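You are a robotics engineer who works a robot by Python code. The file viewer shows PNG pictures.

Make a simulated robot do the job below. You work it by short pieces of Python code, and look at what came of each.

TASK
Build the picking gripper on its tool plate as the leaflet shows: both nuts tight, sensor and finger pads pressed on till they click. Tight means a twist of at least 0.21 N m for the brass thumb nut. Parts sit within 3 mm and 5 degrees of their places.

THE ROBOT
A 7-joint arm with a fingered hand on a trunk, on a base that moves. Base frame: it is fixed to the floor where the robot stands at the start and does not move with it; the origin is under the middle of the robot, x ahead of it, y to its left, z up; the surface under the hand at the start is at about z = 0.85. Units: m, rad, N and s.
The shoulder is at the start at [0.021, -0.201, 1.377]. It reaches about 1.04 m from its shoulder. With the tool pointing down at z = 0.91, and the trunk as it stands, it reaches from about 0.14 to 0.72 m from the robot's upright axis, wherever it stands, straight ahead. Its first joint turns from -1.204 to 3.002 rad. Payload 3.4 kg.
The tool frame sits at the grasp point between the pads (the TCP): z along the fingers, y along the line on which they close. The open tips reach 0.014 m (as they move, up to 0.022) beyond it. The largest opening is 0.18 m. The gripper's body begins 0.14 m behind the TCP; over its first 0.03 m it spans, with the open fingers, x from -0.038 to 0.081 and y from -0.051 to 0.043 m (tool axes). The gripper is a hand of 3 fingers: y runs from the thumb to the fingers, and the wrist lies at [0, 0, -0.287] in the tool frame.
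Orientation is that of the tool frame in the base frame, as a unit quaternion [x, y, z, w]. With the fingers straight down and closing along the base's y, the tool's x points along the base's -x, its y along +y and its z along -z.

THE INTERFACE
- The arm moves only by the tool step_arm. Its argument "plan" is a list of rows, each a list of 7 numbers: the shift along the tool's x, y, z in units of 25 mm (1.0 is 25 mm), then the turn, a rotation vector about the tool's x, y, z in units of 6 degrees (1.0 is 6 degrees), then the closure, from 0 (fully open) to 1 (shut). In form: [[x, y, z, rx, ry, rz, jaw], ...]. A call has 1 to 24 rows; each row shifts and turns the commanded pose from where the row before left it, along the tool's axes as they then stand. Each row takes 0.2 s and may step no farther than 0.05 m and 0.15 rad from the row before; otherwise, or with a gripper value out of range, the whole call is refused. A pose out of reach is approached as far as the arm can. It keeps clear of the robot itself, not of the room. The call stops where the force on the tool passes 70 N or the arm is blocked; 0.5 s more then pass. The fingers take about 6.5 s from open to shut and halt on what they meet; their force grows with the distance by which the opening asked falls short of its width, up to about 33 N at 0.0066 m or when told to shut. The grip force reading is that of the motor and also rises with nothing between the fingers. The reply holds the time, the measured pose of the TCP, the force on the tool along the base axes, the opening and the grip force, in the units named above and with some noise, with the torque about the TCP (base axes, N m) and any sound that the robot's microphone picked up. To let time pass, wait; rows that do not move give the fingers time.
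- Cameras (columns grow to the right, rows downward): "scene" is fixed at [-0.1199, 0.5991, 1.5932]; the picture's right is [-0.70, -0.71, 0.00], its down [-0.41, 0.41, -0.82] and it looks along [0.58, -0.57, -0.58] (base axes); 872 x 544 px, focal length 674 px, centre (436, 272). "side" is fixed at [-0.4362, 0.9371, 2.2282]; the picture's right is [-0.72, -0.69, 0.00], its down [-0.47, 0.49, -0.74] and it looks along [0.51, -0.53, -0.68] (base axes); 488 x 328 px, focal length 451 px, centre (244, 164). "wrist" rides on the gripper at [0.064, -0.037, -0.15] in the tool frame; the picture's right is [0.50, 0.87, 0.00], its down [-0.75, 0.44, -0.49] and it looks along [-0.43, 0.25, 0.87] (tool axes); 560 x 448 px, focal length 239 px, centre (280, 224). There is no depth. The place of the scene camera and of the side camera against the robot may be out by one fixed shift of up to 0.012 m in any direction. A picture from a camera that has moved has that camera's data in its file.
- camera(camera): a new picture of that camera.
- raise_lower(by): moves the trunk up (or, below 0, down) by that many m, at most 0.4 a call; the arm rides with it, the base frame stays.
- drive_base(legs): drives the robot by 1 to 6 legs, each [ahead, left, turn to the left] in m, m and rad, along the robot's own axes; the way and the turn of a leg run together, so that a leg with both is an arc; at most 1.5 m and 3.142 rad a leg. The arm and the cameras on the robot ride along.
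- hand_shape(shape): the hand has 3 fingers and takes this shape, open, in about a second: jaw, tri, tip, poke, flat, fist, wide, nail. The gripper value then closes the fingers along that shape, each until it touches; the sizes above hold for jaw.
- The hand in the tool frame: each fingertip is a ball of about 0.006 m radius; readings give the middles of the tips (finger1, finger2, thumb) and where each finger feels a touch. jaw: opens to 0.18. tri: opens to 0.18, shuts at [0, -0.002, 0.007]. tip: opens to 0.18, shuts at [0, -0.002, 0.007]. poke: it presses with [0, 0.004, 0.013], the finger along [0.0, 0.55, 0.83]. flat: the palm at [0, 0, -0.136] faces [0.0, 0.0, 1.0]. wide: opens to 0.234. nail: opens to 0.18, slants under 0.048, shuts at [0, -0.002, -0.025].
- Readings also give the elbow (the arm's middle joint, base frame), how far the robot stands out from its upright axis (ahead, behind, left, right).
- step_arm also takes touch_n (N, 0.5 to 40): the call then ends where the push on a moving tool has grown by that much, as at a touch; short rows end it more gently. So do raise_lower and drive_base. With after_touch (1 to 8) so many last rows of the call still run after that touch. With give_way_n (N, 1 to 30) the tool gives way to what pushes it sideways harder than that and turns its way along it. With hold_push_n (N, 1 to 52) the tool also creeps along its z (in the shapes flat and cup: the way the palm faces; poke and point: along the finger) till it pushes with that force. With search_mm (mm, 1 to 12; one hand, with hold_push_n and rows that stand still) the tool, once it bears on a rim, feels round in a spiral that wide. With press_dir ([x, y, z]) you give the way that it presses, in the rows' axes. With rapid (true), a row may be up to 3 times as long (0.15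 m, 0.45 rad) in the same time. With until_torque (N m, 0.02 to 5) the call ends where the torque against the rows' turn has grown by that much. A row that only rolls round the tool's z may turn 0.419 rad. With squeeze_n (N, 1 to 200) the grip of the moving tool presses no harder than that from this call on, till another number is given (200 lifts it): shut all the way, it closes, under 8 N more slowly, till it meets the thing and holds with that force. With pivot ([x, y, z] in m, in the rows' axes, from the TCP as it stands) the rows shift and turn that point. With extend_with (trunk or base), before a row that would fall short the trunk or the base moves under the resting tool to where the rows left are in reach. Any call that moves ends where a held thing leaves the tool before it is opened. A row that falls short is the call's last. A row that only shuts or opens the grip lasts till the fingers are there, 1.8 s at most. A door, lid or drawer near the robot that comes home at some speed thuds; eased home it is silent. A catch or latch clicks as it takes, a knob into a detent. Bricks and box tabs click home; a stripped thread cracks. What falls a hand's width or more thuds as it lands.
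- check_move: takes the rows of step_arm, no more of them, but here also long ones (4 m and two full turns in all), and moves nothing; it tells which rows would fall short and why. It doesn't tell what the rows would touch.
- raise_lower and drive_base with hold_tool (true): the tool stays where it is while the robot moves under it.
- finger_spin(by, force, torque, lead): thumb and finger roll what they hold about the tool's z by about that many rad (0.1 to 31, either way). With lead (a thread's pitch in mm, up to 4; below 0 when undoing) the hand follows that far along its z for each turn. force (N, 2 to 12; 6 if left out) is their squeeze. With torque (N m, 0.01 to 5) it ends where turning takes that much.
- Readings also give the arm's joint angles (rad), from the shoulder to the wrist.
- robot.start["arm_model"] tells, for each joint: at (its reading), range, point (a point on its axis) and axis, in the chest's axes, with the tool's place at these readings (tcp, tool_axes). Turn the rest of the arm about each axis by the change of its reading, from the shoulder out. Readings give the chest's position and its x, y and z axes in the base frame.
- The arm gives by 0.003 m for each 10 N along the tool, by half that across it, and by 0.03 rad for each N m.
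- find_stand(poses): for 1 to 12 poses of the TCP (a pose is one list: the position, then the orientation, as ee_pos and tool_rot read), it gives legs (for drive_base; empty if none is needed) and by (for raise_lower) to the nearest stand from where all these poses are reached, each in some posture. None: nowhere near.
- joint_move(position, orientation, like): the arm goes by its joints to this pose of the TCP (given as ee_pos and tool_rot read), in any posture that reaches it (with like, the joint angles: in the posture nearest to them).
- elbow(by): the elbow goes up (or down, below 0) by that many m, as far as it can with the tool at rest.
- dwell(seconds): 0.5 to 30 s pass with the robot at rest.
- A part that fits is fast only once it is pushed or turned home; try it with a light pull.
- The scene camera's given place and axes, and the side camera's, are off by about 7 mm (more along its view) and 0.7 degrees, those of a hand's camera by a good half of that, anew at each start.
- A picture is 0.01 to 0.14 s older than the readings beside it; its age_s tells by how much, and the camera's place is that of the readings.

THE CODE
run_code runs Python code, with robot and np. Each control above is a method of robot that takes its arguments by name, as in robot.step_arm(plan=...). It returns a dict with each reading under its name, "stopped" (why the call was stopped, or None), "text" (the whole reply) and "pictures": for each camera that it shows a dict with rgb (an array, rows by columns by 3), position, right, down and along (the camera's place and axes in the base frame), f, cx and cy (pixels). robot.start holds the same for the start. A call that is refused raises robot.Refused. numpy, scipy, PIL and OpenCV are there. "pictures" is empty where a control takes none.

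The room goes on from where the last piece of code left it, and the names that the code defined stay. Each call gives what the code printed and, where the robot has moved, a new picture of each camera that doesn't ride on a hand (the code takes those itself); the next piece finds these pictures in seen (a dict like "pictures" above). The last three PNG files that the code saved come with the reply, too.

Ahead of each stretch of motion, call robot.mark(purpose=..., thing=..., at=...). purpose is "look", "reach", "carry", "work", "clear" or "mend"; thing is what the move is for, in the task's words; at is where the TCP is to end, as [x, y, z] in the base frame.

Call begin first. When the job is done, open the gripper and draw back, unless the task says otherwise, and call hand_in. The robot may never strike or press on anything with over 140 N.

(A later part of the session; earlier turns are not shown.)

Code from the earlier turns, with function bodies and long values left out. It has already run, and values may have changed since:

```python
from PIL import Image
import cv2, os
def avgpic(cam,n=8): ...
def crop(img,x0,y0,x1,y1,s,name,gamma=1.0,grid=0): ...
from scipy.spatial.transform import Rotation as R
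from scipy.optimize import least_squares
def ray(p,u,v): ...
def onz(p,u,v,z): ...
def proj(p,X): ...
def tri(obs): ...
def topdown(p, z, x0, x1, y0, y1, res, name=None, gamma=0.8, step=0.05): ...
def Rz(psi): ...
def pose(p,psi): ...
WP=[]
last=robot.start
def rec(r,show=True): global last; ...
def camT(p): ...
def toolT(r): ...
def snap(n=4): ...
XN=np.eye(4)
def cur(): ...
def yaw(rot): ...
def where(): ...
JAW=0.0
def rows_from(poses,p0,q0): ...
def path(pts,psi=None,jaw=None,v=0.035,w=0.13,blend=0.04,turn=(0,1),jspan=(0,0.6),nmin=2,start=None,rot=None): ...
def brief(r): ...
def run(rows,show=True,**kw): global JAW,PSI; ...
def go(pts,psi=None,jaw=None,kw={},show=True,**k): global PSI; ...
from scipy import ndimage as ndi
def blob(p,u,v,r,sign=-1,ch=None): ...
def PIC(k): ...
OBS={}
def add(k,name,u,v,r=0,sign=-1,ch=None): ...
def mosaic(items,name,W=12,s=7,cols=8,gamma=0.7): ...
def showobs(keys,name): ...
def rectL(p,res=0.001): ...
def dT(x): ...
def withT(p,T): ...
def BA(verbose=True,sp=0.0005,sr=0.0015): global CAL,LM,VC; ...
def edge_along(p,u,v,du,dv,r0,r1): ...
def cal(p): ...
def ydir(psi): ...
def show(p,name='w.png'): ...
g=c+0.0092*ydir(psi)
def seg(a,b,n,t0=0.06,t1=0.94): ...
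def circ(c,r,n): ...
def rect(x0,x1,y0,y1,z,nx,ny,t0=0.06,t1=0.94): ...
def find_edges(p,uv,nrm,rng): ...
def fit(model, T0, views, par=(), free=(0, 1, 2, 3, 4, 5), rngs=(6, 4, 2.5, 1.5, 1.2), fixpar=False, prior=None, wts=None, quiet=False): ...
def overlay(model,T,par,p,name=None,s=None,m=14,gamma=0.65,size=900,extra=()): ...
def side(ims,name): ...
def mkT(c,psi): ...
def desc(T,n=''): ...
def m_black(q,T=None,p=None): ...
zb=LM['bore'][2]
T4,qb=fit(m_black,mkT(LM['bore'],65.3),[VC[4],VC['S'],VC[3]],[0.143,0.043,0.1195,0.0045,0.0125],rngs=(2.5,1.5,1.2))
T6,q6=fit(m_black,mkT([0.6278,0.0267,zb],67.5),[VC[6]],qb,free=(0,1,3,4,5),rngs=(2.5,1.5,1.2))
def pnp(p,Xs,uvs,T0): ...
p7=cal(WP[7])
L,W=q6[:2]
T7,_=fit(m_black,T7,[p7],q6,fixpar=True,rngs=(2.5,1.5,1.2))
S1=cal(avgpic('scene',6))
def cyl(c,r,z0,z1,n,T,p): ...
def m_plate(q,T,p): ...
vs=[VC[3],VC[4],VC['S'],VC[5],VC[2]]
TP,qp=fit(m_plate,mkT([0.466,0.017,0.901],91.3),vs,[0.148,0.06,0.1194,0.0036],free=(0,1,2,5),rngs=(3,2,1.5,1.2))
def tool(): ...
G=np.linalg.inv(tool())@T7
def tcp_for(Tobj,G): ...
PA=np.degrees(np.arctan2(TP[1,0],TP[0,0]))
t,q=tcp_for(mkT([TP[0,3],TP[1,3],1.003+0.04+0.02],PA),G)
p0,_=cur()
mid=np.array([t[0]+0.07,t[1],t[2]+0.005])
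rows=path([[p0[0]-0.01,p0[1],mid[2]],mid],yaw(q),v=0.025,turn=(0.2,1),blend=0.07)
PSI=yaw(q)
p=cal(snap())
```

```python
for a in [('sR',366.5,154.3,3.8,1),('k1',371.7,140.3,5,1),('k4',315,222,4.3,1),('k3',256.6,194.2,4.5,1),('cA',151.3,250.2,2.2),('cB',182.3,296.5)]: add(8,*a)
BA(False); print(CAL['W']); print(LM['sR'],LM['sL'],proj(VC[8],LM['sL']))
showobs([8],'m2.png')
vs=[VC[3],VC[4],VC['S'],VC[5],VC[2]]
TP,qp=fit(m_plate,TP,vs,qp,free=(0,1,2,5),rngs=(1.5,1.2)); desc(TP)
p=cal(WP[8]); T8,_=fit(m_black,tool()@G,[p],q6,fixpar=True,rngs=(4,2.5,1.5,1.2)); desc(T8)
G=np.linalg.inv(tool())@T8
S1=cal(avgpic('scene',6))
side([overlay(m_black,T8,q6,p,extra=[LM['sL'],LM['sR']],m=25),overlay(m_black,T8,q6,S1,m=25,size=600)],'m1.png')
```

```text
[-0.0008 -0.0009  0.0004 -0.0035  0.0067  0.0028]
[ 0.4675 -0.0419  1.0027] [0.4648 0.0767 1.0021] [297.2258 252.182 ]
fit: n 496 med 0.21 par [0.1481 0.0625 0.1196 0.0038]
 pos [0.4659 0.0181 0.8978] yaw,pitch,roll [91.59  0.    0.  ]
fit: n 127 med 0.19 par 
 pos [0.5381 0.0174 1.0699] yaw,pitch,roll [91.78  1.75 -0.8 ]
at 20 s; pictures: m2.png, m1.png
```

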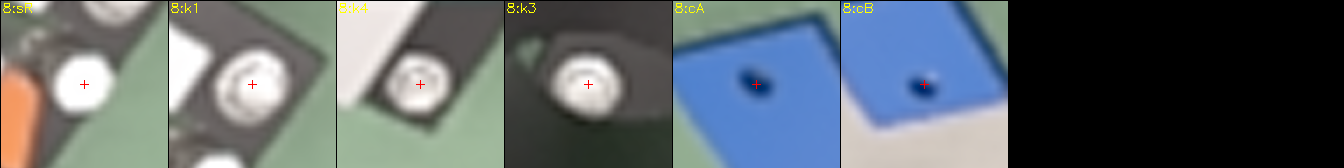

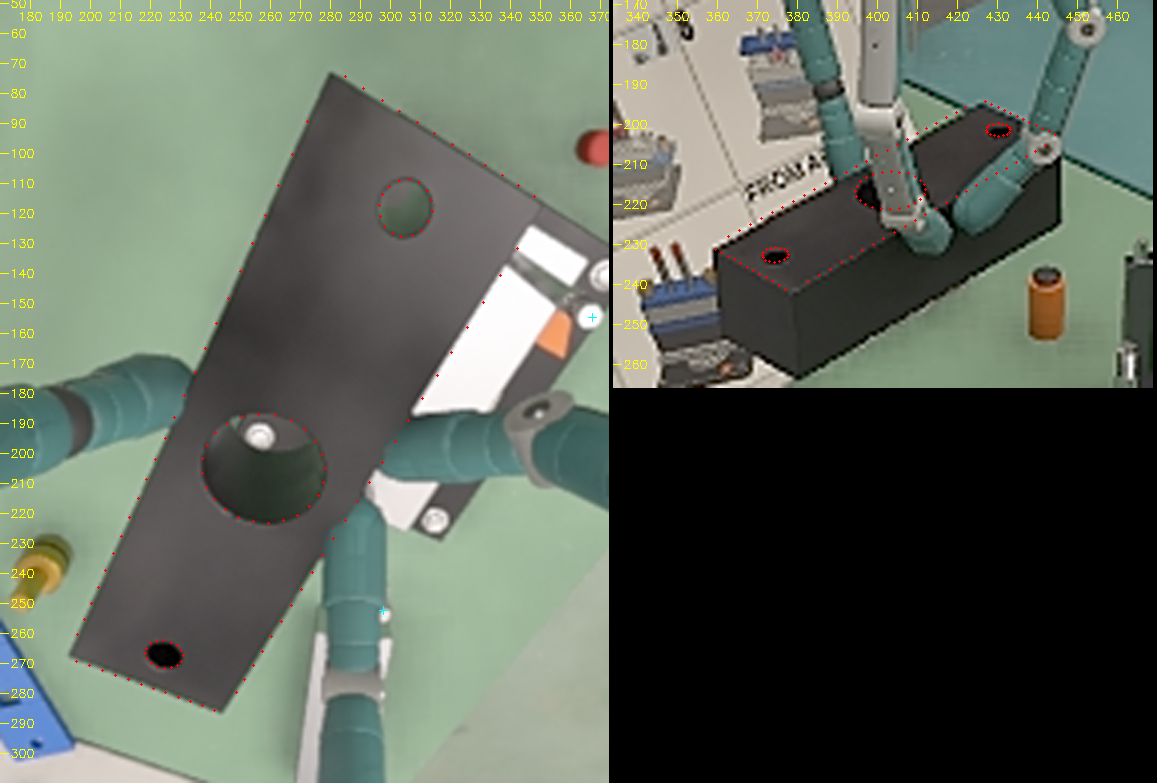

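```python
PA=np.degrees(np.arctan2(TP[1,0],TP[0,0])); ZS=1.0026
def AT(z,a=0,b=0,psi=None):
    c=TP[:3,3]+a*TP[:3,0]+b*TP[:3,1]; return mkT([c[0],c[1],z],PA if psi is None else psi)
def unw(y): return y+360*np.round((PSI-y)/360)
def go_obj(Tobj,G,via=(),psi=None,**k):
    t,q=tcp_for(Tobj,G); print('aim',t,round(yaw(q),2),q.apply([0,0,1]))
    return go(list(via)+[t],unw(yaw(q)) if psi is None else psi,rot=q,**k)
t,q=tcp_for(AT(ZS+0.04+0.008),G)
go_obj(AT(ZS+0.04+0.008),G,via=[t+[0.005,0,0.014]],v=0.018)
p=cal(snap()); S1=cal(avgpic('scene',6))
T9,_=fit(m_black,tool()@G,[p],q6,fixpar=True,rngs=(4,2.5,1.5,1.2)); desc(T9); G=np.linalg.inv(tool())@T9
desc(np.linalg.inv(AT(ZS+0.04))@T9,'rel')
sR=AT(ZS,-0.0597)[:3,3]; sL=AT(ZS,0.0597)[:3,3]
side([overlay(m_black,T9,q6,p,extra=[sL,sR,LM['k2'],LM['k3']],m=45),overlay(m_black,T9,q6,S1,m=35,size=700,extra=[sL,sR])],'m1.png')
```

```text
aim [0.4497 0.018  1.0428] 89.48 [-0.0184  0.0308 -0.9994]
clock: 21.8 | ee_pos: [0.4494, 0.0198, 1.04] | contact_force: [-0.3, 0.0, -6.0] | wrist_torque: [-0.04, 0.09, 0.0] | opening: 0.0489 | grasp_force: 19.8 | fingertips: [[0.0151, 0.0096, 0.0044], [-0.0056, 0.0115, 0.0035], [-0.0002, -0.0402, 0.0075]] | touch: [[0.0138, 0.0073, 0.0045], [-0.0062, 0.0068, 0.0051], [-0.0004, -0.0368, 0.0074]] | joint angles: [-0.773, 2.398, 0.78, 2.161, -1.169, 1.108, 1.368] | elbow: [0.4239, -0.31, 1.4716] | joints allow a turn about the tool's z of: [1.745, -4.363]
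TCP [0.4493 0.0203 1.04  ] yaw 89.76 z axis [-0.0237  0.0259 -0.9994]
WP 9 cam in tool [ 0.0635 -0.0372 -0.1499] [-0.4672 -0.2682  1.0215]
fit: n 126 med 0.18 par 
 pos [0.4656 0.0209 1.047 ] yaw,pitch,roll [91.91 -0.01  1.4 ]
rel pos [0.0029 0.0003 0.0044] yaw,pitch,roll [ 0.32 -0.01  1.4 ]
at 22 s; pictures: scene, side, m1.png
```

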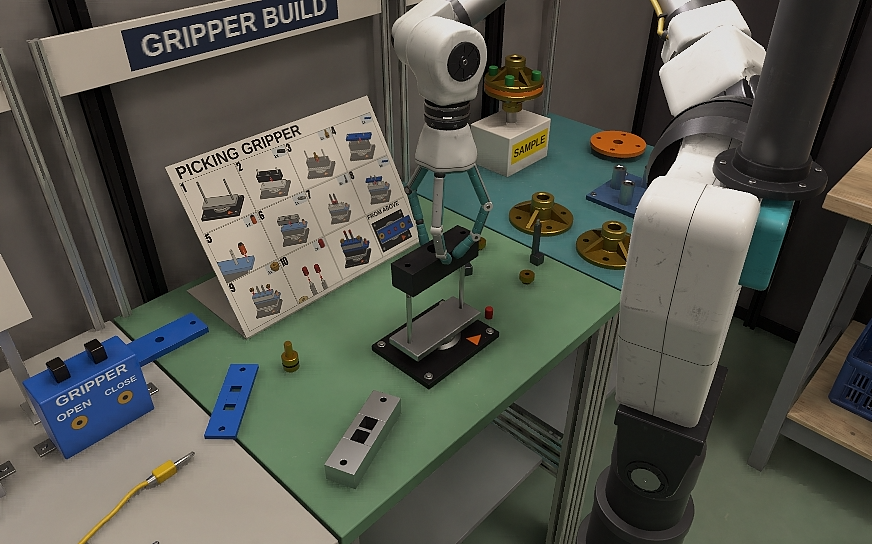

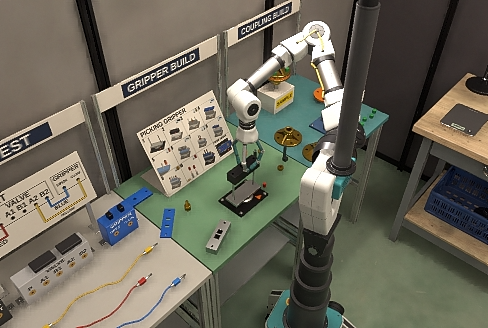

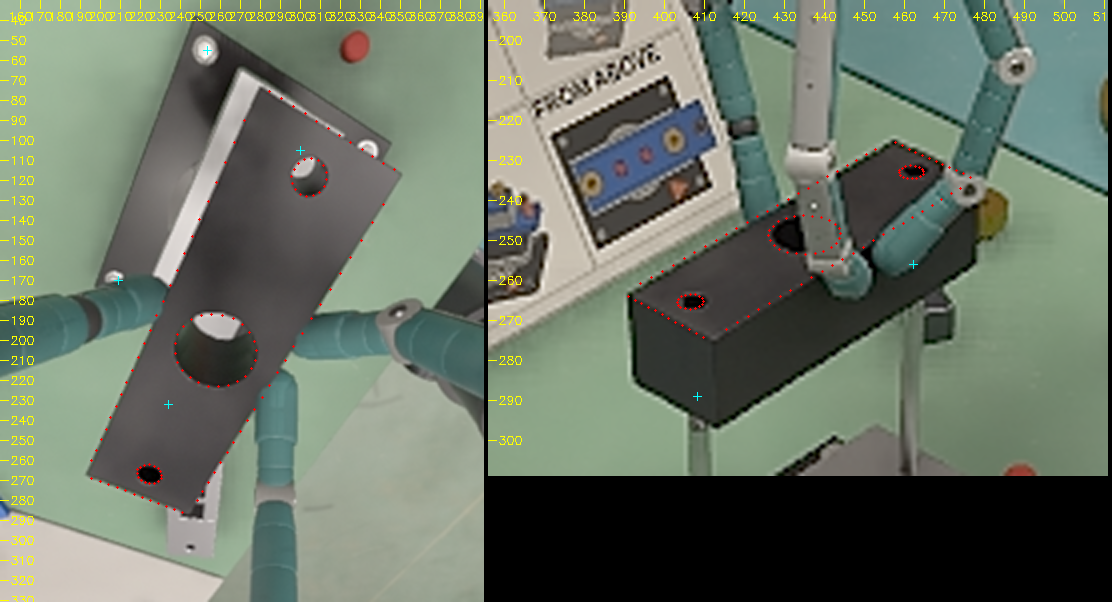

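```python
add(9,'k2',252.5,54.5,6,1); add(9,'pad2',327.3,53,6.5,1,[1,-1,0]); add(8,'pad2',369.3,98,6.3,1,[1,-1,0]); add(4,'pad2',392.3,146,7,1,[1,-1,0]); add(3,'pad2',365,200.6,5,1,[1,-1,0]); add('S','pad2',488.9,312.5,5,1,[1,-1,0]); add(2,'pad2',411,224.6,4.5,1,[1,-1,0]); add(9,'gB',245,303.6,2)
BA(False,sp=0.0008,sr=0.0017); print(CAL['W'],LM['sR'],LM['sL'],LM['bore'])
vs=[VC[3],VC[4],VC['S'],VC[5],VC[2]]
TP,qp=fit(m_plate,TP,vs,qp,free=(0,1,2,5),rngs=(1.5,1.2)); desc(TP); PA=np.degrees(np.arctan2(TP[1,0],TP[0,0]))
def box(x0,x1,y0,y1,z0,z1,T,p,step=0.007,inner=False):
    # outline edges of a box as seen from p (inner: also the top edges against visible sides)
    o=(np.linalg.inv(T)@np.r_[p['position'],1])[:3]
    C=[(x0,y0),(x1,y0),(x1,y1),(x0,y1)]; vis=[o[1]<y0,o[0]>x1,o[1]>y1,o[0]<x0]; out=[]
    for i in range(4):
        a,b=C[i],C[(i+1)%4]; n=(20,10)[i%2]
        z=z0 if vis[i] else z1
        out+=seg([*a,z],[*b,z],n)
        if inner and vis[i]: out+=seg([*a,z1],[*b,z1],n)
        if inner and vis[i]!=vis[i-1] and z1-z0>0.015: out+=seg([*a,z0],[*a,z1],8,.15,.85)
    return out
def m_base(q,T,p):
    L,W,z,h=q; return box(-L/2,L/2,-W/2,W/2,z-h,z,T,p)
vs=[VC[3],VC[4],VC['S'],VC[5],VC[2],VC[6],VC[9],VC[8]]
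TB,qB=fit(m_base,TP,vs,[0.172,0.132,-0.029,0.011],free=(0,1,5),rngs=(3,2,1.5,1.2)); desc(TB)
side([overlay(m_base,TB,qB,p,size=450) for p in (VC[3],VC['S'],VC[9],VC[8])],'m1.png')
```

```text
[-0.0008 -0.0009  0.0007 -0.004   0.0064  0.003 ] [ 0.4678 -0.0417  1.0026] [0.4651 0.0768 1.0022] [ 0.5968 -0.054   0.897 ]
fit: n 495 med 0.20 par [0.1479 0.0624 0.1196 0.0038]
 pos [0.4662 0.0182 0.8979] yaw,pitch,roll [91.6  0.   0. ]
fit: n 337 med 0.17 par [ 0.168   0.129  -0.0296  0.0108]
 pos [0.4666 0.0182 0.8979] yaw,pitch,roll [91.68  0.    0.  ]
at 22 s; pictures: m1.png
```

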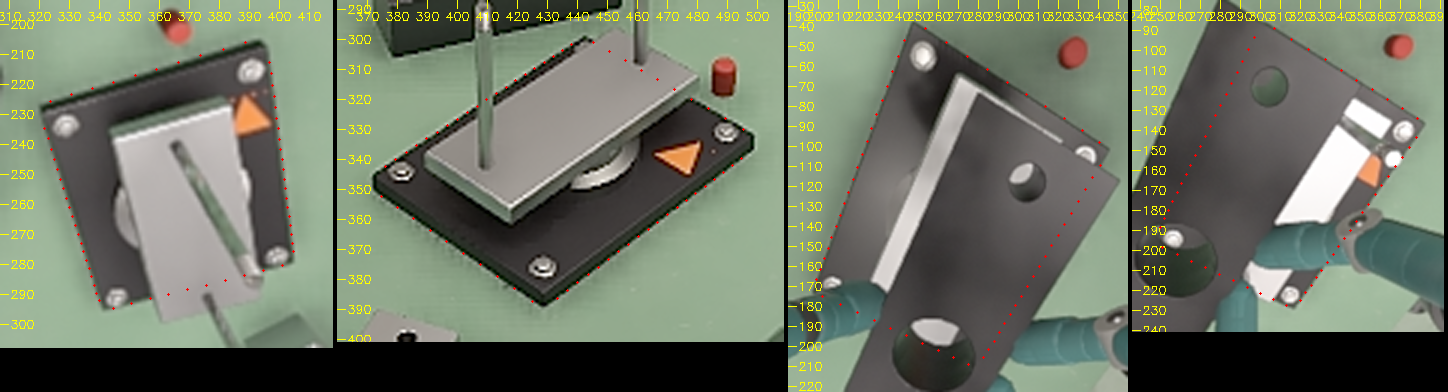

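```python
TP=mkT([0.4663,0.0182,0.8979],91.62); PA=91.62; ZP=0.8979
def hidden(X,o,occ):
    h=np.zeros(len(X),bool)
    for T,b in occ:
        Ti=np.linalg.inv(T); A=X@Ti[:3,:3].T+Ti[:3,3]; O=Ti[:3,:3]@o+Ti[:3,3]; D=O-A
        lo,hi=np.array(b[::2]),np.array(b[1::2]); t1=(lo-A)/D; t2=(hi-A)/D
        tn=np.minimum(t1,t2).max(1); tf=np.maximum(t1,t2).min(1); h|=(tn<tf)&(tn>0.02)
    return h
def teal(p):
    a=cv2.GaussianBlur(np.asarray(p['rgb'],np.float32),(0,0),0.8); r,g,b=a[...,0]+1,a[...,1],a[...,2]
    m=(g/r>1.22)&(b/r>1.2)&(b/(g+1)<1.12)&(g>35); m=ndi.binary_opening(m,iterations=1)
    return ndi.binary_dilation(m,iterations=3)
STACK=[(-0.074,0.074,-0.0312,0.0312,-0.011,0.0)]
def m_static(q,T,p):
    M=box(-0.084,0.084,-0.0645,0.0645,-0.0404,-0.0296,T,p)
    for b in STACK[-2:]: M+=box(*b,T,p)
    for n in ['k1','k2','k3','k4']:
        c=(np.linalg.inv(TP)@np.r_[LM[n],1])[:3]; M+=circ([np.sign(c[0])*0.0726,np.sign(c[1])*0.053,-0.0287],0.0073,10)
    return M
def grow(b,m): return [b[0]-m,b[1]+m,b[2]-m,b[3]+m,b[4],b[5]]
def joint(model,par,T0,bb,pw,ps=None,rngs=(4,2.5,1.5,1.2),name='m1.png',rp=None,ws=0.7,extra=()):
    Tt0=camT(pw)@np.linalg.inv(dT(CAL['W']))@np.linalg.inv(XN); X=XN@dT(CAL['W'])
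    e=np.linalg.inv(Tt0)@toolT(last); m0=0.5*np.r_[e[:3,3],R.from_matrix(e[:3,:3]).as_rotvec()]
    x=np.zeros(12); tm=[teal(pw),teal(pw)]+([teal(ps)] if ps else [])
    def st(x):
        Tt=Tt0@dT(x[6:]); return Tt@np.linalg.inv(Tt0)@T0@dT(x[:6]),Tt,withT(pw,Tt@X)
    def sets(x):
        T,Tt,p=st(x); return [(m_static,None,TP,p),(model,par,T,p)]+([(model,par,T,ps)] if ps else [])
    for rng in rngs:
        E=[]; T=st(x)[0]
        for i,(m,q,Tm,p) in enumerate(sets(x)):
            M=np.array(m(q,Tm,p)); Xw=M[:,:3]@Tm[:3,:3].T+Tm[:3,3]; uv=proj(p,Xw); t=proj(p,Xw+1e-4*M[:,3:]@Tm[:3,:3].T)-uv; t/=np.linalg.norm(t,axis=1)[:,None]; n=np.stack([t[:,1],-t[:,0]],1)
            ed,ok=find_edges(p,uv,n,rng if i<2 else min(rng,2))
            H,W=tm[i].shape; ok&=~tm[i][np.clip(uv[:,1].astype(int),0,H-1),np.clip(uv[:,0].astype(int),0,W-1)]
            ok&=~hidden(Xw,p['position'],([(T,grow(bb,0.0015))] if i==0 else [])+[(TP,grow(b,0.0015)) for b in STACK])
            E.append((M,ed,n,ok))
        def f(x):
            r=[((proj(p,M[:,:3]@Tm[:3,:3].T+Tm[:3,3])-ed)*n).sum(1)[ok] for (m,q,Tm,p),(M,ed,n,ok) in zip(sets(x),E)]
            c=max(0.3,rng/5); r=[np.sign(a)*c*np.sqrt(np.log1p((a/c)**2))/0.5*(ws if i==2 else 1) for i,a in enumerate(r)]
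            r.append((x[6:]-m0)/[.0007,.0007,.0004,.0013,.0013,.0016])
            if rp is not None: r.append(x[:6]/np.array(rp))
            return np.concatenate(r)
        x=least_squares(f,x,x_scale=1e-3).x
    T,Tt,p=st(x); ims=[]
    for vi,ix in enumerate([(0,1),(2,)][:1+(ps is not None)]):
        pp=(p,ps)[vi]; U=[(proj(pp,E[i][0][:,:3]@sets(x)[i][2][:3,:3].T+sets(x)[i][2][:3,3]),E[i][3]) for i in ix]
        al=np.vstack([u[o] if (o.any() and i==0 and vi==0) else u for i,(u,o) in enumerate(U)]); H,W=pp['rgb'].shape[:2]; m=(10,30)[vi]
        x0,y0=np.maximum(al.min(0).astype(int)-m,0); x1,y1=np.minimum(al.max(0).astype(int)+m,[W,H]); s=max(2,int((1000,700)[vi]/max(x1-x0,y1-y0)))
        a=crop(pp['rgb'],x0,y0,x1,y1,s,None,0.65,20)
        for u,o in U:
            for (uu,vv),oo in zip(u,o):
                if oo: cv2.circle(a,(int((uu-x0)*s),int((vv-y0)*s)),1,(255,0,0),-1)
        for Xe in extra:
            uu,vv=proj(pp,Xe); cv2.drawMarker(a,(int((uu-x0)*s),int((vv-y0)*s)),(0,255,255),0,9,1)
        ims.append(a)
    if name: side(ims,name)
    print('edges',[int(e[3].sum()) for e in E],'tool corr',x[6:])
    return T,Tt
def m_bar(q,T,p):
    x0,x1,W,H,holes=q
    M=box(x0,x1,-W/2,W/2,-H,0,T,p,inner=H>0.015)
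    for h in holes:
        M+=circ([h[0],0,0],h[1],16) if len(h)==2 else rect(h[0]-h[1]/2,h[0]+h[1]/2,-h[2]/2,h[2]/2,0,5,5,.2,.8)
    return M
QB=(-0.072,0.072,0.0436,0.0398,[(-0.0597,0.0047),(0.0597,0.0047),(0,0.0133)])
def bbof(q): return [q[0],q[1],-q[2]/2,q[2]/2,-q[3],0]
def rel(T,q):
    Tr=np.linalg.inv(AT(ZS))@T
    print('holes (bottom) rel. to stud tips mm:',[(((Tr@[s,0,-q[3],1])[:3]-[np.sign((Tr@[s,0,0,1])[0])*0.0597,0,0])*1000).round(1) for s in (-0.0597,0.0597)],'ypr',R.from_matrix(Tr[:3,:3]).as_euler('ZYX',degrees=True).round(2))
S1=cal(avgpic('scene',6))
T,Tt=joint(m_bar,QB,T9,bbof(QB),cal(WP[9]),None); rel(T,QB)
T,Tt=joint(m_bar,QB,T9,bbof(QB),cal(WP[9]),S1); rel(T,QB)
```

```text
edges [64, 98] tool corr [-0.      0.0004  0.0001 -0.0001  0.      0.0008]
holes (bottom) rel. to stud tips mm: [array([3. , 1.9, 4.2]), array([3. , 2.4, 4.3])] ypr [ 0.22 -0.06  1.38]
edges [62, 98, 133] tool corr [ 0.0012  0.0004 -0.0001 -0.0003  0.0004  0.0008]
holes (bottom) rel. to stud tips mm: [array([1.5, 1.8, 4.9]), array([1.5, 2.3, 4.5])] ypr [0.25 0.21 1.1 ]
at 22 s; pictures: m1.png
```

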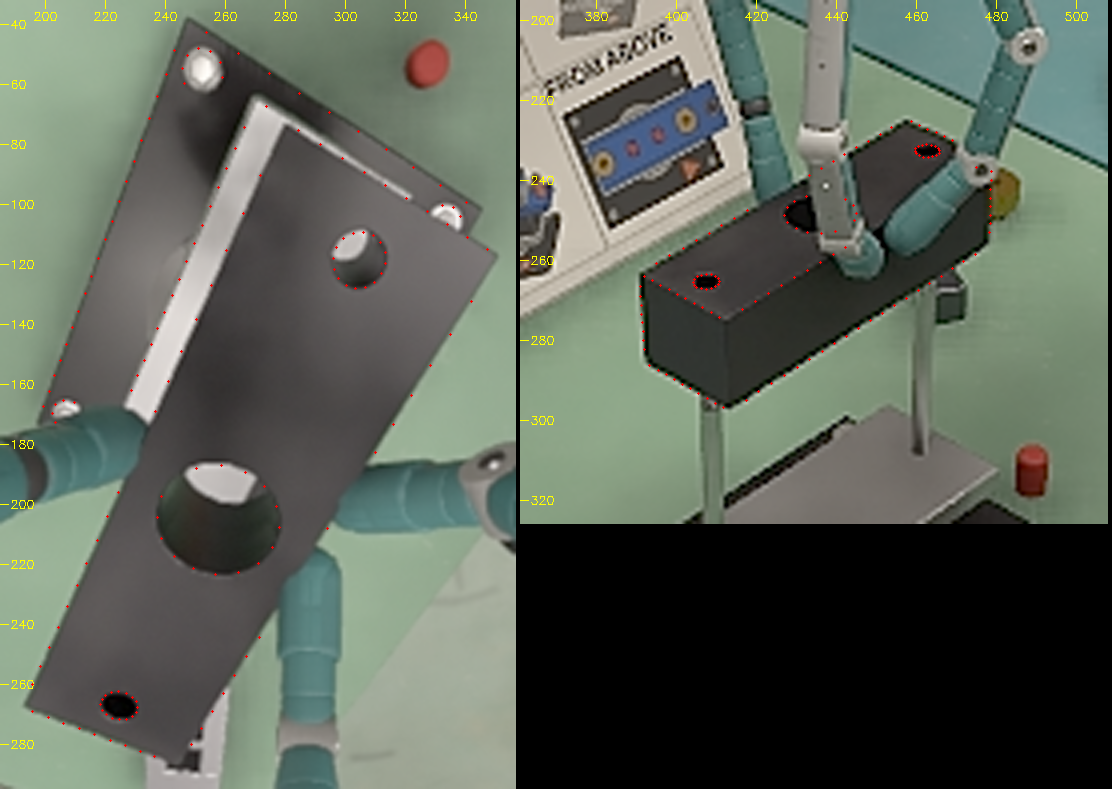

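```python
ims=[]
for ps in (None,S1):
    T,Tt=joint(m_bar,QB,T9,bbof(QB),cal(WP[9]),ps,name=None,rngs=(4,2.5,2,1.5,1.5,1.2)); rel(T,QB)
    p=withT(WP[9],Tt@XN@dT(CAL['W'])); x0,y0,s=235,30,6
    a=crop(p['rgb'],x0,y0,355,140,s,None,1.0,10)
    for M,Tm in ((np.array(m_static(None,TP,p)),TP),(np.array(m_bar(QB,T,p)+circ([-0.0597,0,-0.0398],0.0047,16)),T),(np.array(circ([-0.0597,0,ZS-ZP],0.0036,16)),TP)):
        for u,v in proj(p,M[:,:3]@Tm[:3,:3].T+Tm[:3,3]): cv2.circle(a,(int((u-x0)*s),int((v-y0)*s)),1,(255,0,0) if Tm is TP else (0,255,255),-1)
    ims.append(a); print(proj(p,LM['k2']),OBS[(9,'k2')],proj(p,LM['pad2']),OBS[(9,'pad2')],proj(p,LM['gB']),OBS[(9,'gB')])
side(ims,'m1.png'); crop(WP[9]['rgb'],285,98,325,138,18,'m2.png',1.3,5);
```

```text
edges [64, 98] tool corr [-0.      0.0004  0.0001 -0.0001  0.      0.0007]
holes (bottom) rel. to stud tips mm: [array([3. , 1.9, 4.1]), array([3. , 2.4, 4.3])] ypr [ 0.23 -0.08  1.42]
[253.2354  55.1136] (np.float64(253.08171343827442), np.float64(55.10820150924123)) [328.8451  53.5209] (np.float64(328.12794482875387), np.float64(53.24751675361582)) [245.8056 303.2703] (np.float64(245.4516496018203), np.float64(303.4629124004551))
edges [60, 99, 133] tool corr [ 0.0012  0.0004 -0.0001 -0.0002  0.0004  0.0007]
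holes (bottom) rel. to stud tips mm: [array([1.5, 1.7, 4.9]), array([1.5, 2.2, 4.5])] ypr [0.25 0.2  1.1 ]
[252.691   56.4352] (np.float64(253.08171343827442), np.float64(55.10820150924123)) [328.061   54.8536] (np.float64(328.12794482875387), np.float64(53.24751675361582)) [245.4943 303.6504] (np.float64(245.4516496018203), np.float64(303.4629124004551))
at 22 s; pictures: m1.png, m2.png
```

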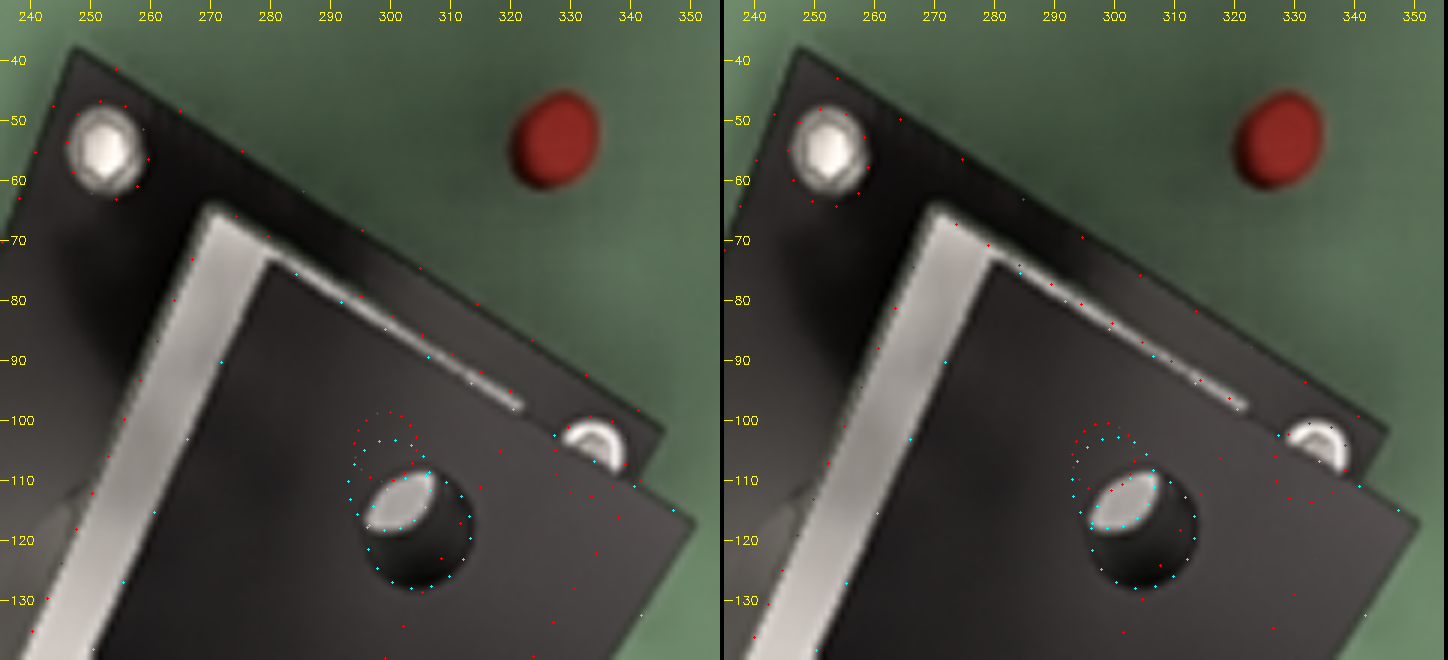

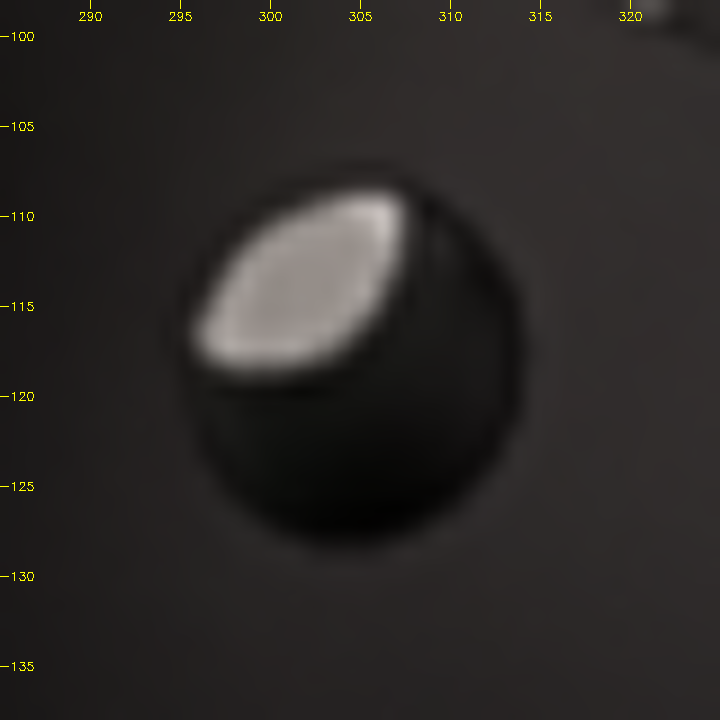

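```python
T,Tt=joint(m_bar,QB,T9,bbof(QB),cal(WP[9]),None,name=None)
def nudge(T,Tt,Tgoal,n=2,show=True,**kw):
    # shift the held thing from pose T to Tgoal (tool at Tt)
    Te=Tgoal@np.linalg.inv(T)@Tt; q0=R.from_matrix(Tt[:3,:3]); w=(R.from_matrix(Te[:3,:3])*q0.inv()).as_rotvec()
    ps=[(Tt[:3,3]+(Te[:3,3]-Tt[:3,3])*s,R.from_rotvec(w*s)*q0,JAW) for s in np.arange(1,n+1)/n]
    print('nudge',((Te[:3,3]-Tt[:3,3])*1000).round(1),np.degrees(w).round(2))
    return run(rows_from(ps,Tt[:3,3],q0),show,**kw)
def measure(Q,model=m_bar,ps=False,**k):
    global T,Tt,G
    p=cal(snap()); T,Tt=joint(model,Q,tool()@G,bbof(Q),p,cal(avgpic('scene',5)) if ps else None,**k); G=np.linalg.inv(Tt)@T; rel(T,Q)
G=np.linalg.inv(Tt)@T
nudge(T,Tt,AT(ZS+0.0398+0.0025,0.0002)); measure(QB); crop(WP[-1]['rgb'],285,98,325,138,12,'m2.png',1.3,5);
```

```text
edges [64, 98] tool corr [-0.      0.0004  0.0001 -0.0001  0.      0.0008]
nudge [ 1.4 -2.7 -2.1] [-0.02 -1.38 -0.22]
clock: 22.6 | ee_pos: [0.4502, 0.0166, 1.0368] | contact_force: [-0.1, -0.3, -5.4] | wrist_torque: [-0.02, 0.09, -0.03] | opening: 0.0489 | grasp_force: 20.1 | fingertips: [[0.0151, 0.0096, 0.0044], [-0.0056, 0.0115, 0.0035], [-0.0002, -0.0402, 0.0075]] | touch: [[0.0136, 0.0075, 0.0039], [-0.006, 0.0057, 0.0049], [-0.0002, -0.0372, 0.0066]] | joint angles: [-0.763, 2.393, 0.771, 2.18, -1.199, 1.096, 1.388] | elbow: [0.4182, -0.3116, 1.4713] | joints allow a turn about the tool's z of: [1.745, -4.363]
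WP 10 cam in tool [ 0.063  -0.0378 -0.1509] [-0.4659 -0.2713  1.0254]
edges [56, 97] tool corr [ 0.0006  0.0011  0.0006 -0.0011  0.0008 -0.0013]
holes (bottom) rel. to stud tips mm: [array([ 0.1, -0.1,  1.7]), array([0.1, 0.4, 1.8])] ypr [ 0.23 -0.04 -0.12]
at 23 s; pictures: scene, side, m1.png, m2.png
```

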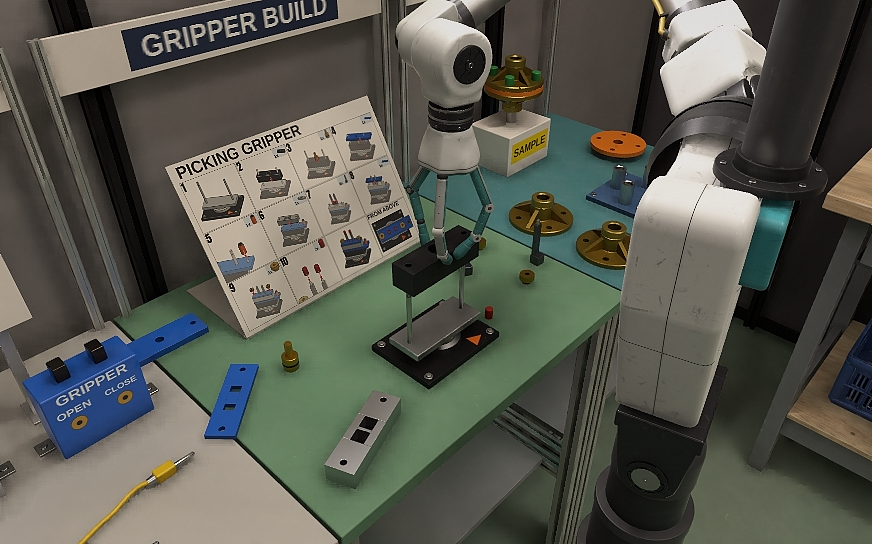

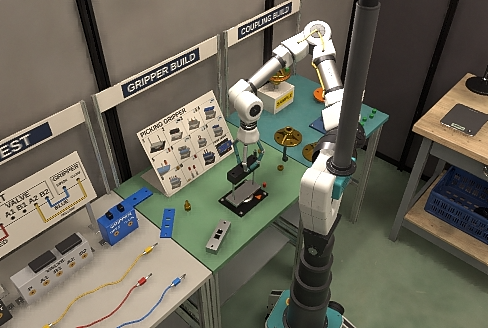

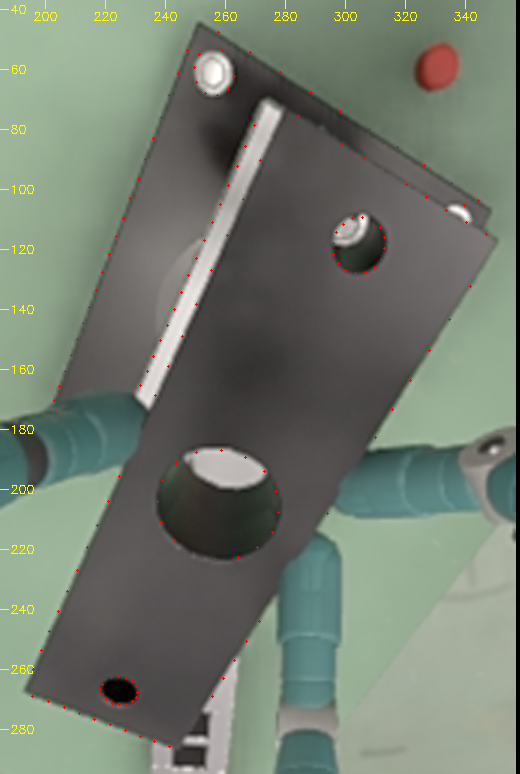

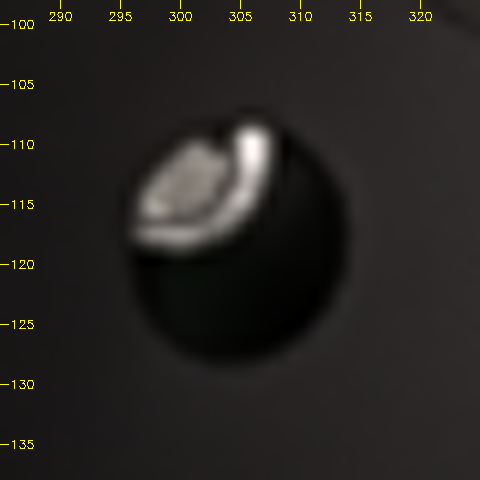

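```python
def down(d,step=0.005,first=(),**kw):
    q=cur()[1]; st=list(first); n=int(np.ceil((d-sum(st))/step)); st+=[(d-sum(st))/n]*n if n>0 else []
    return run([[*map(float,q.inv().apply([0,0,-s])/0.025),0,0,0,JAW] for s in st],**kw)
down(T[2,3]-0.9377+0.003,0.006,first=(0.002,0.002,0.003),touch_n=6); measure(QB)
```

```text
clock: 24.5 | ee_pos: [0.4512, 0.016, 1.021] | contact_force: [0.6, 2.9, -4.9] | wrist_torque: [0.03, 0.1, 0.05] | opening: 0.049 | grasp_force: 20.1 | fingertips: [[0.0133, 0.0101, 0.0038], [-0.0056, 0.0115, 0.0035], [-0.0002, -0.0402, 0.0075]] | touch: [[0.013, 0.0073, 0.0046], [-0.0069, 0.0067, 0.0044], [0.0005, -0.036, 0.0075]] | joint angles: [-0.792, 2.395, 0.763, 2.183, -1.237, 1.072, 1.405] | elbow: [0.4257, -0.3103, 1.4635] | joints allow a turn about the tool's z of: [1.745, -4.363] | stopped in row 7: the force on the tool changed by as much as was asked; the commanded pose now lies on the row's line, as far along as the tool got
WP 11 cam in tool [ 0.0649 -0.0354 -0.1504] [-0.467  -0.2681  1.022 ]
edges [57, 99] tool corr [-0.0013 -0.0009  0.0003  0.0002 -0.0004  0.0006]
holes (bottom) rel. to stud tips mm: [array([ -0.5,  -0.4, -14.1]), array([ -0.5,  -0. , -13.7])] ypr [ 0.17 -0.18 -0.53]
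at 25 s; pictures: scene, side, m1.png
```

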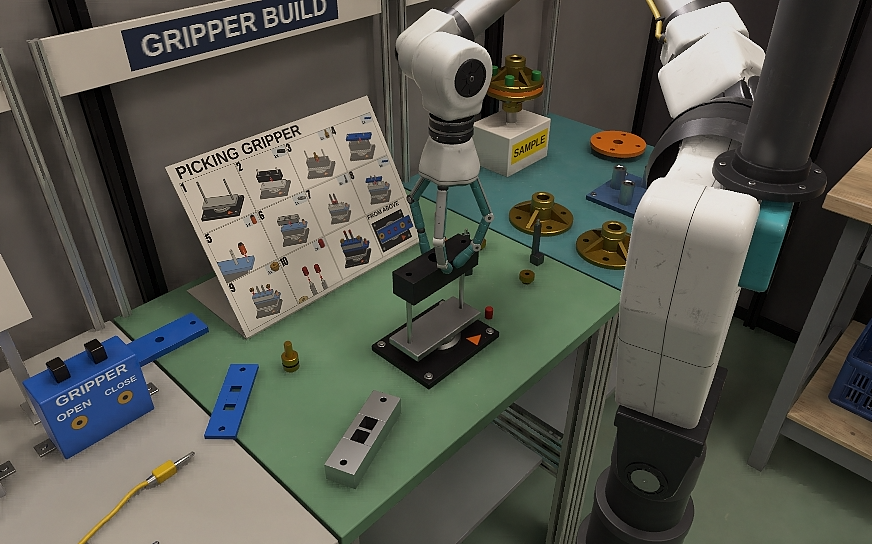

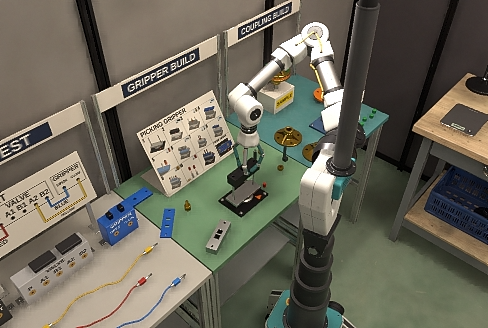

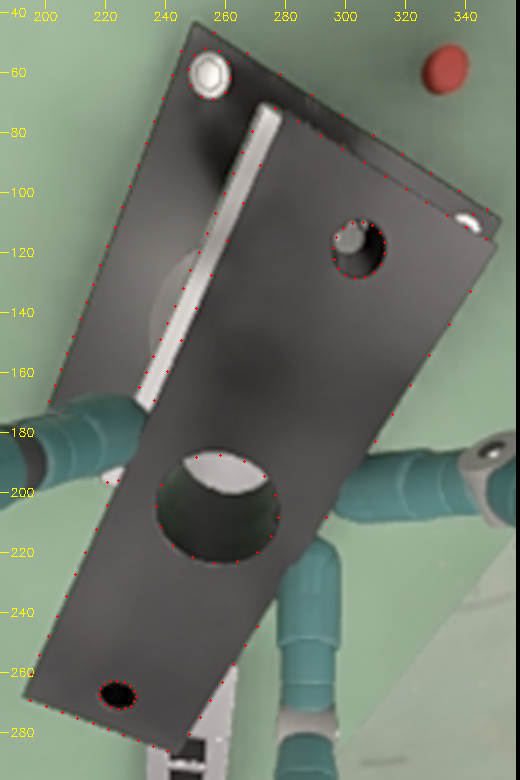

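```python
def line(vec,n,**kw):
    q=cur()[1]; return run([[*map(float,q.inv().apply(np.array(vec)/n)/0.025),0,0,0,JAW]]*n,**kw)
def lines(vecs,**kw):
    q=cur()[1]; return run([[*map(float,q.inv().apply(np.array(v,float))/0.025),0,0,0,JAW] for v in vecs],**kw)
d=T[2,3]-0.9377+0.004; n=17
lines([[0,0.0004 if i<3 else 0,-d/n] for i in range(n)],touch_n=14,give_way_n=2); measure(QB)
```

```text
clock: 25.6 | ee_pos: [0.453, 0.0173, 1.0199] | contact_force: [0.9, 0.4, -1.9] | wrist_torque: [-0.01, -0.03, -0.01] | opening: 0.0468 | grasp_force: 20.0 | fingertips: [[0.0071, 0.0126, 0.0017], [-0.0017, 0.0137, 0.0015], [-0.0001, -0.0383, 0.0062]] | touch: [[0.0064, 0.0104, 0.0032], [-0.001, 0.0102, 0.0023], [-0.0001, -0.0341, 0.0065]] | joint angles: [-0.789, 2.4, 0.756, 2.185, -1.246, 1.059, 1.414] | elbow: [0.4255, -0.3115, 1.4633] | joints allow a turn about the tool's z of: [1.745, -4.363] | stopped in row 3: the force on the tool changed by as much as was asked; the commanded pose now lies on the row's line, as far along as the tool got
WP 12 cam in tool [ 0.0659 -0.0369 -0.1502] [-0.4651 -0.2702  1.0227]
edges [56, 101] tool corr [-0.0014  0.0005  0.0002 -0.0013  0.0002  0.0001]
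holes (bottom) rel. to stud tips mm: [array([ -0.9,   0.3, -13.1]), array([ -0.9,   0.5, -12.6])] ypr [ 0.08 -0.22  0.42]
at 26 s; pictures: scene, side, m1.png
```

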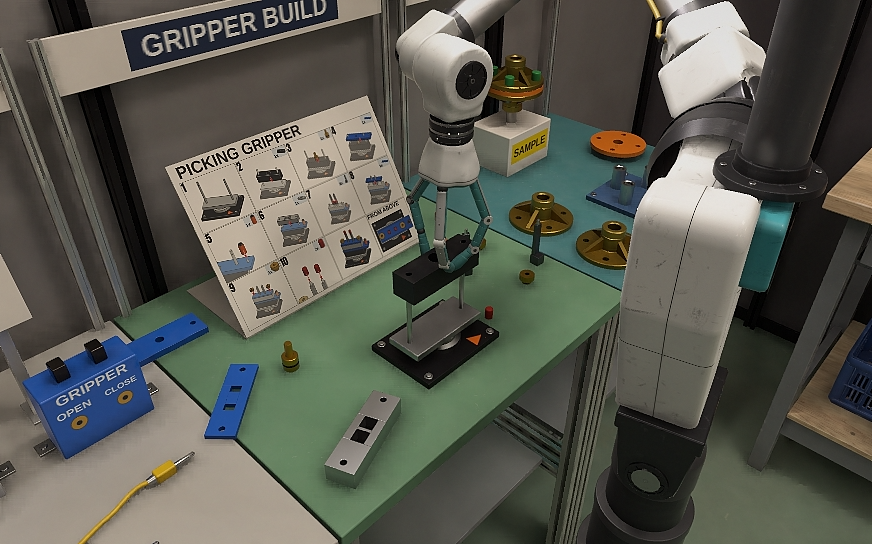

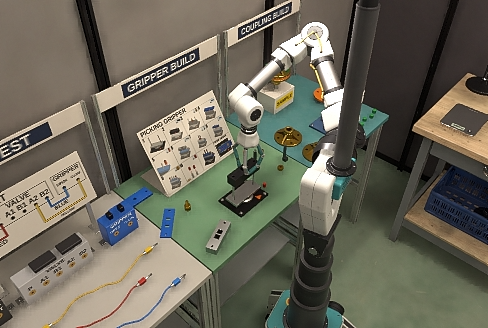

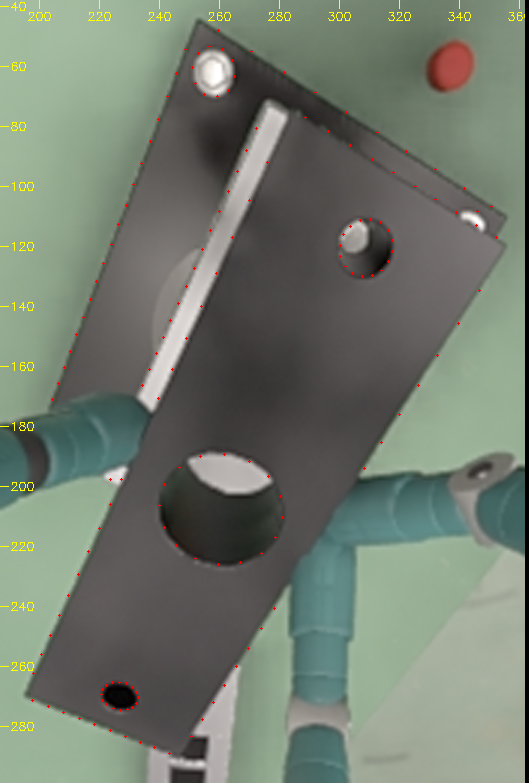

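```python
robot.mark(purpose='mend',thing='black cylinder block',at=[0.452,0.018,1.01])
lines([[0.0001,0.0003,0.0022],[0.0001,0.0006,0.0]]); measure(QB,name=None)
```

```text
clock: 26.4 | ee_pos: [0.4533, 0.018, 1.0203] | contact_force: [1.5, 0.9, -6.9] | wrist_torque: [0.01, 0.03, -0.02] | opening: 0.0469 | grasp_force: 19.5 | fingertips: [[0.0081, 0.0134, 0.0028], [-0.0017, 0.0137, 0.0015], [-0.0001, -0.0383, 0.0062]] | touch: [[0.0058, 0.0101, 0.0031], [-0.001, 0.0103, 0.004], [-0.0003, -0.0357, 0.0064]] | joint angles: [-0.787, 2.4, 0.756, 2.185, -1.241, 1.061, 1.41] | elbow: [0.4245, -0.3123, 1.4635] | joints allow a turn about the tool's z of: [1.745, -4.363]
WP 13 cam in tool [ 0.0662 -0.0361 -0.1508] [-0.4659 -0.2697  1.0224]
edges [55, 101] tool corr [-0.0012  0.0001  0.0005 -0.0007  0.0003  0.0008]
holes (bottom) rel. to stud tips mm: [array([ -0.7,   1. , -12.9]), array([ -0.7,   0.8, -12.4])] ypr [-0.07 -0.21  0.8 ]
at 26 s; pictures: scene, side
```

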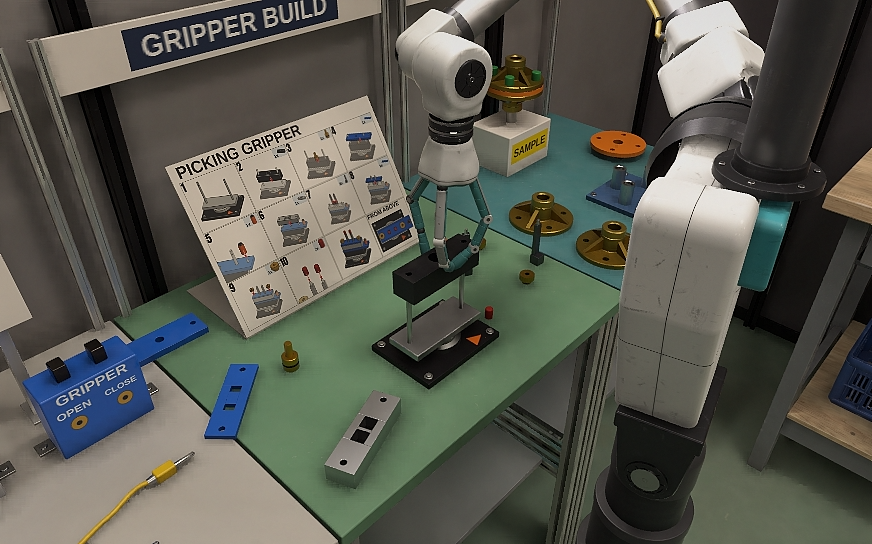

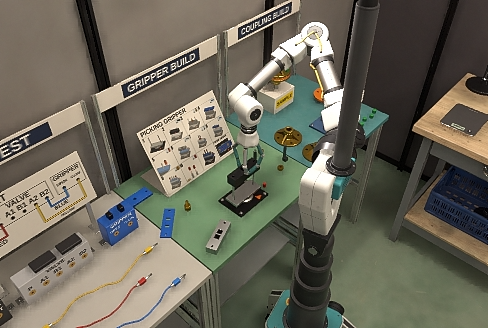

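```python
nudge(T,Tt,AT(T[2,3]+0.001,0.0003,-0.0001)); measure(QB,name=None); crop(WP[-1]['rgb'],288,100,328,140,12,'m2.png',0.9,5);
```

```text
nudge [0.5 1.2 0.8] [-0.19 -0.81  0.07]
clock: 27.2 | ee_pos: [0.454, 0.018, 1.0205] | contact_force: [-0.4, -0.4, -6.9] | wrist_torque: [0.0, 0.04, -0.03] | opening: 0.0463 | grasp_force: 19.5 | fingertips: [[0.0081, 0.0134, 0.0028], [-0.0001, 0.0124, 0.0017], [-0.0002, -0.0359, 0.0053]] | touch: [[0.0069, 0.0098, 0.0032], [-0.0011, 0.0115, 0.0028], [0.0005, -0.0338, 0.0056]] | joint angles: [-0.78, 2.416, 0.757, 2.19, -1.25, 1.058, 1.431] | elbow: [0.4248, -0.3053, 1.4695] | joints allow a turn about the tool's z of: [1.571, -4.363]
WP 14 cam in tool [ 0.064  -0.0358 -0.1519] [-0.4635 -0.2665  1.0221]
edges [57, 141] tool corr [-0.0011  0.      0.001  -0.0013 -0.0019  0.0007]
holes (bottom) rel. to stud tips mm: [array([ -0.1,  -1.5, -10.3]), array([ -0.2,  -0.4, -13.8])] ypr [ 0.56  1.65 -1.7 ]
at 27 s; pictures: scene, side, m2.png
```

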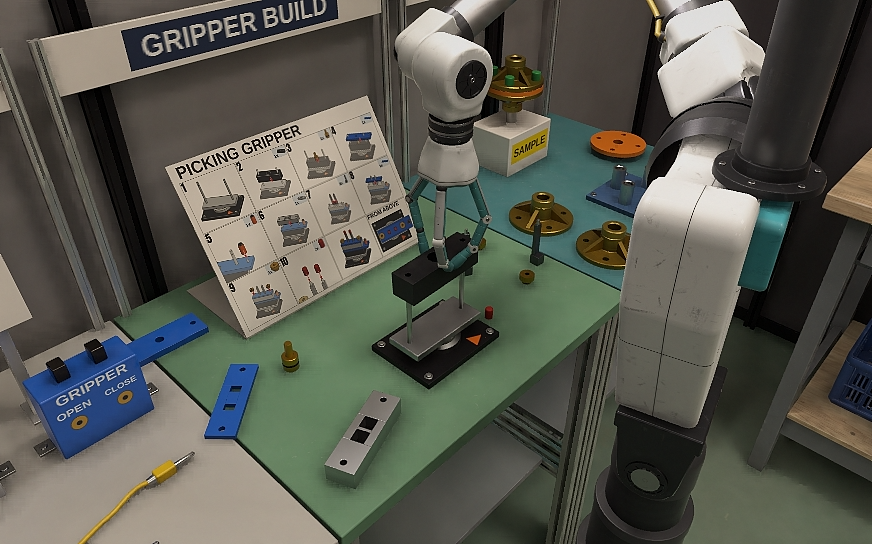

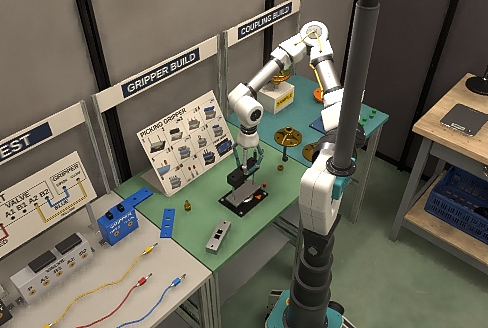

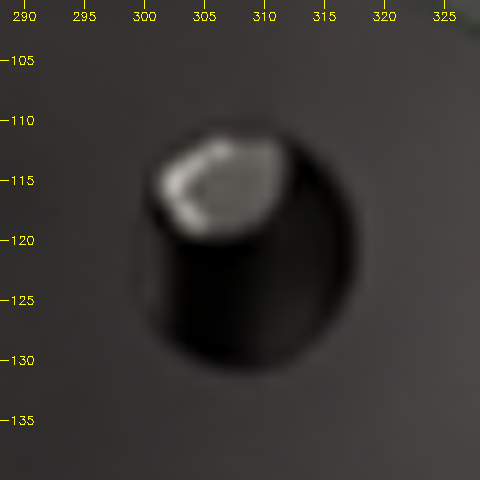

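```python
def box(x0,x1,y0,y1,z0,z1,T,p,step=0.007,inner=False):
    o=(np.linalg.inv(T)@np.r_[p['position'],1])[:3]
    C=[(x0,y0),(x1,y0),(x1,y1),(x0,y1)]; dv=np.array([y0-o[1],o[0]-x1,o[1]-y1,x0-o[0]]); vis=dv>0; out=[]
    for i in range(4):
        a,b=C[i],C[(i+1)%4]; n=(20,10)[i%2]
        z=z0 if vis[i] else z1
        out+=seg([*a,z],[*b,z],n)
        if inner and dv[i]>0.012: out+=seg([*a,z1],[*b,z1],n)
        if inner and p['f']>300 and vis[i]!=vis[i-1] and z1-z0>0.015: out+=seg([*a,z0],[*a,z1],8,.15,.85)
    return out
S1=cal(avgpic('scene',6))
T2,Tt2=joint(m_bar,QB,T,bbof(QB),cal(WP[-1]),S1,name='m2.png'); rel(T2,QB)
T,Tt=joint(m_bar,QB,T,bbof(QB),cal(WP[-1]),None); rel(T,QB); G=np.linalg.inv(Tt)@T
```

```text
edges [55, 98, 133] tool corr [-0.001   0.0001  0.0007 -0.0015 -0.0023  0.0006]
holes (bottom) rel. to stud tips mm: [array([-0.5, -0.7, -9.6]), array([ -0.6,   0.5, -13.1])] ypr [ 0.57  1.7  -0.43]
edges [57, 98] tool corr [-0.0011  0.0001  0.001  -0.0013 -0.0019  0.0007]
holes (bottom) rel. to stud tips mm: [array([ -0.2,  -0.8, -10.4]), array([ -0.2,   0.3, -13.6])] ypr [ 0.54  1.52 -0.68]
at 27 s; pictures: m2.png, m1.png
```

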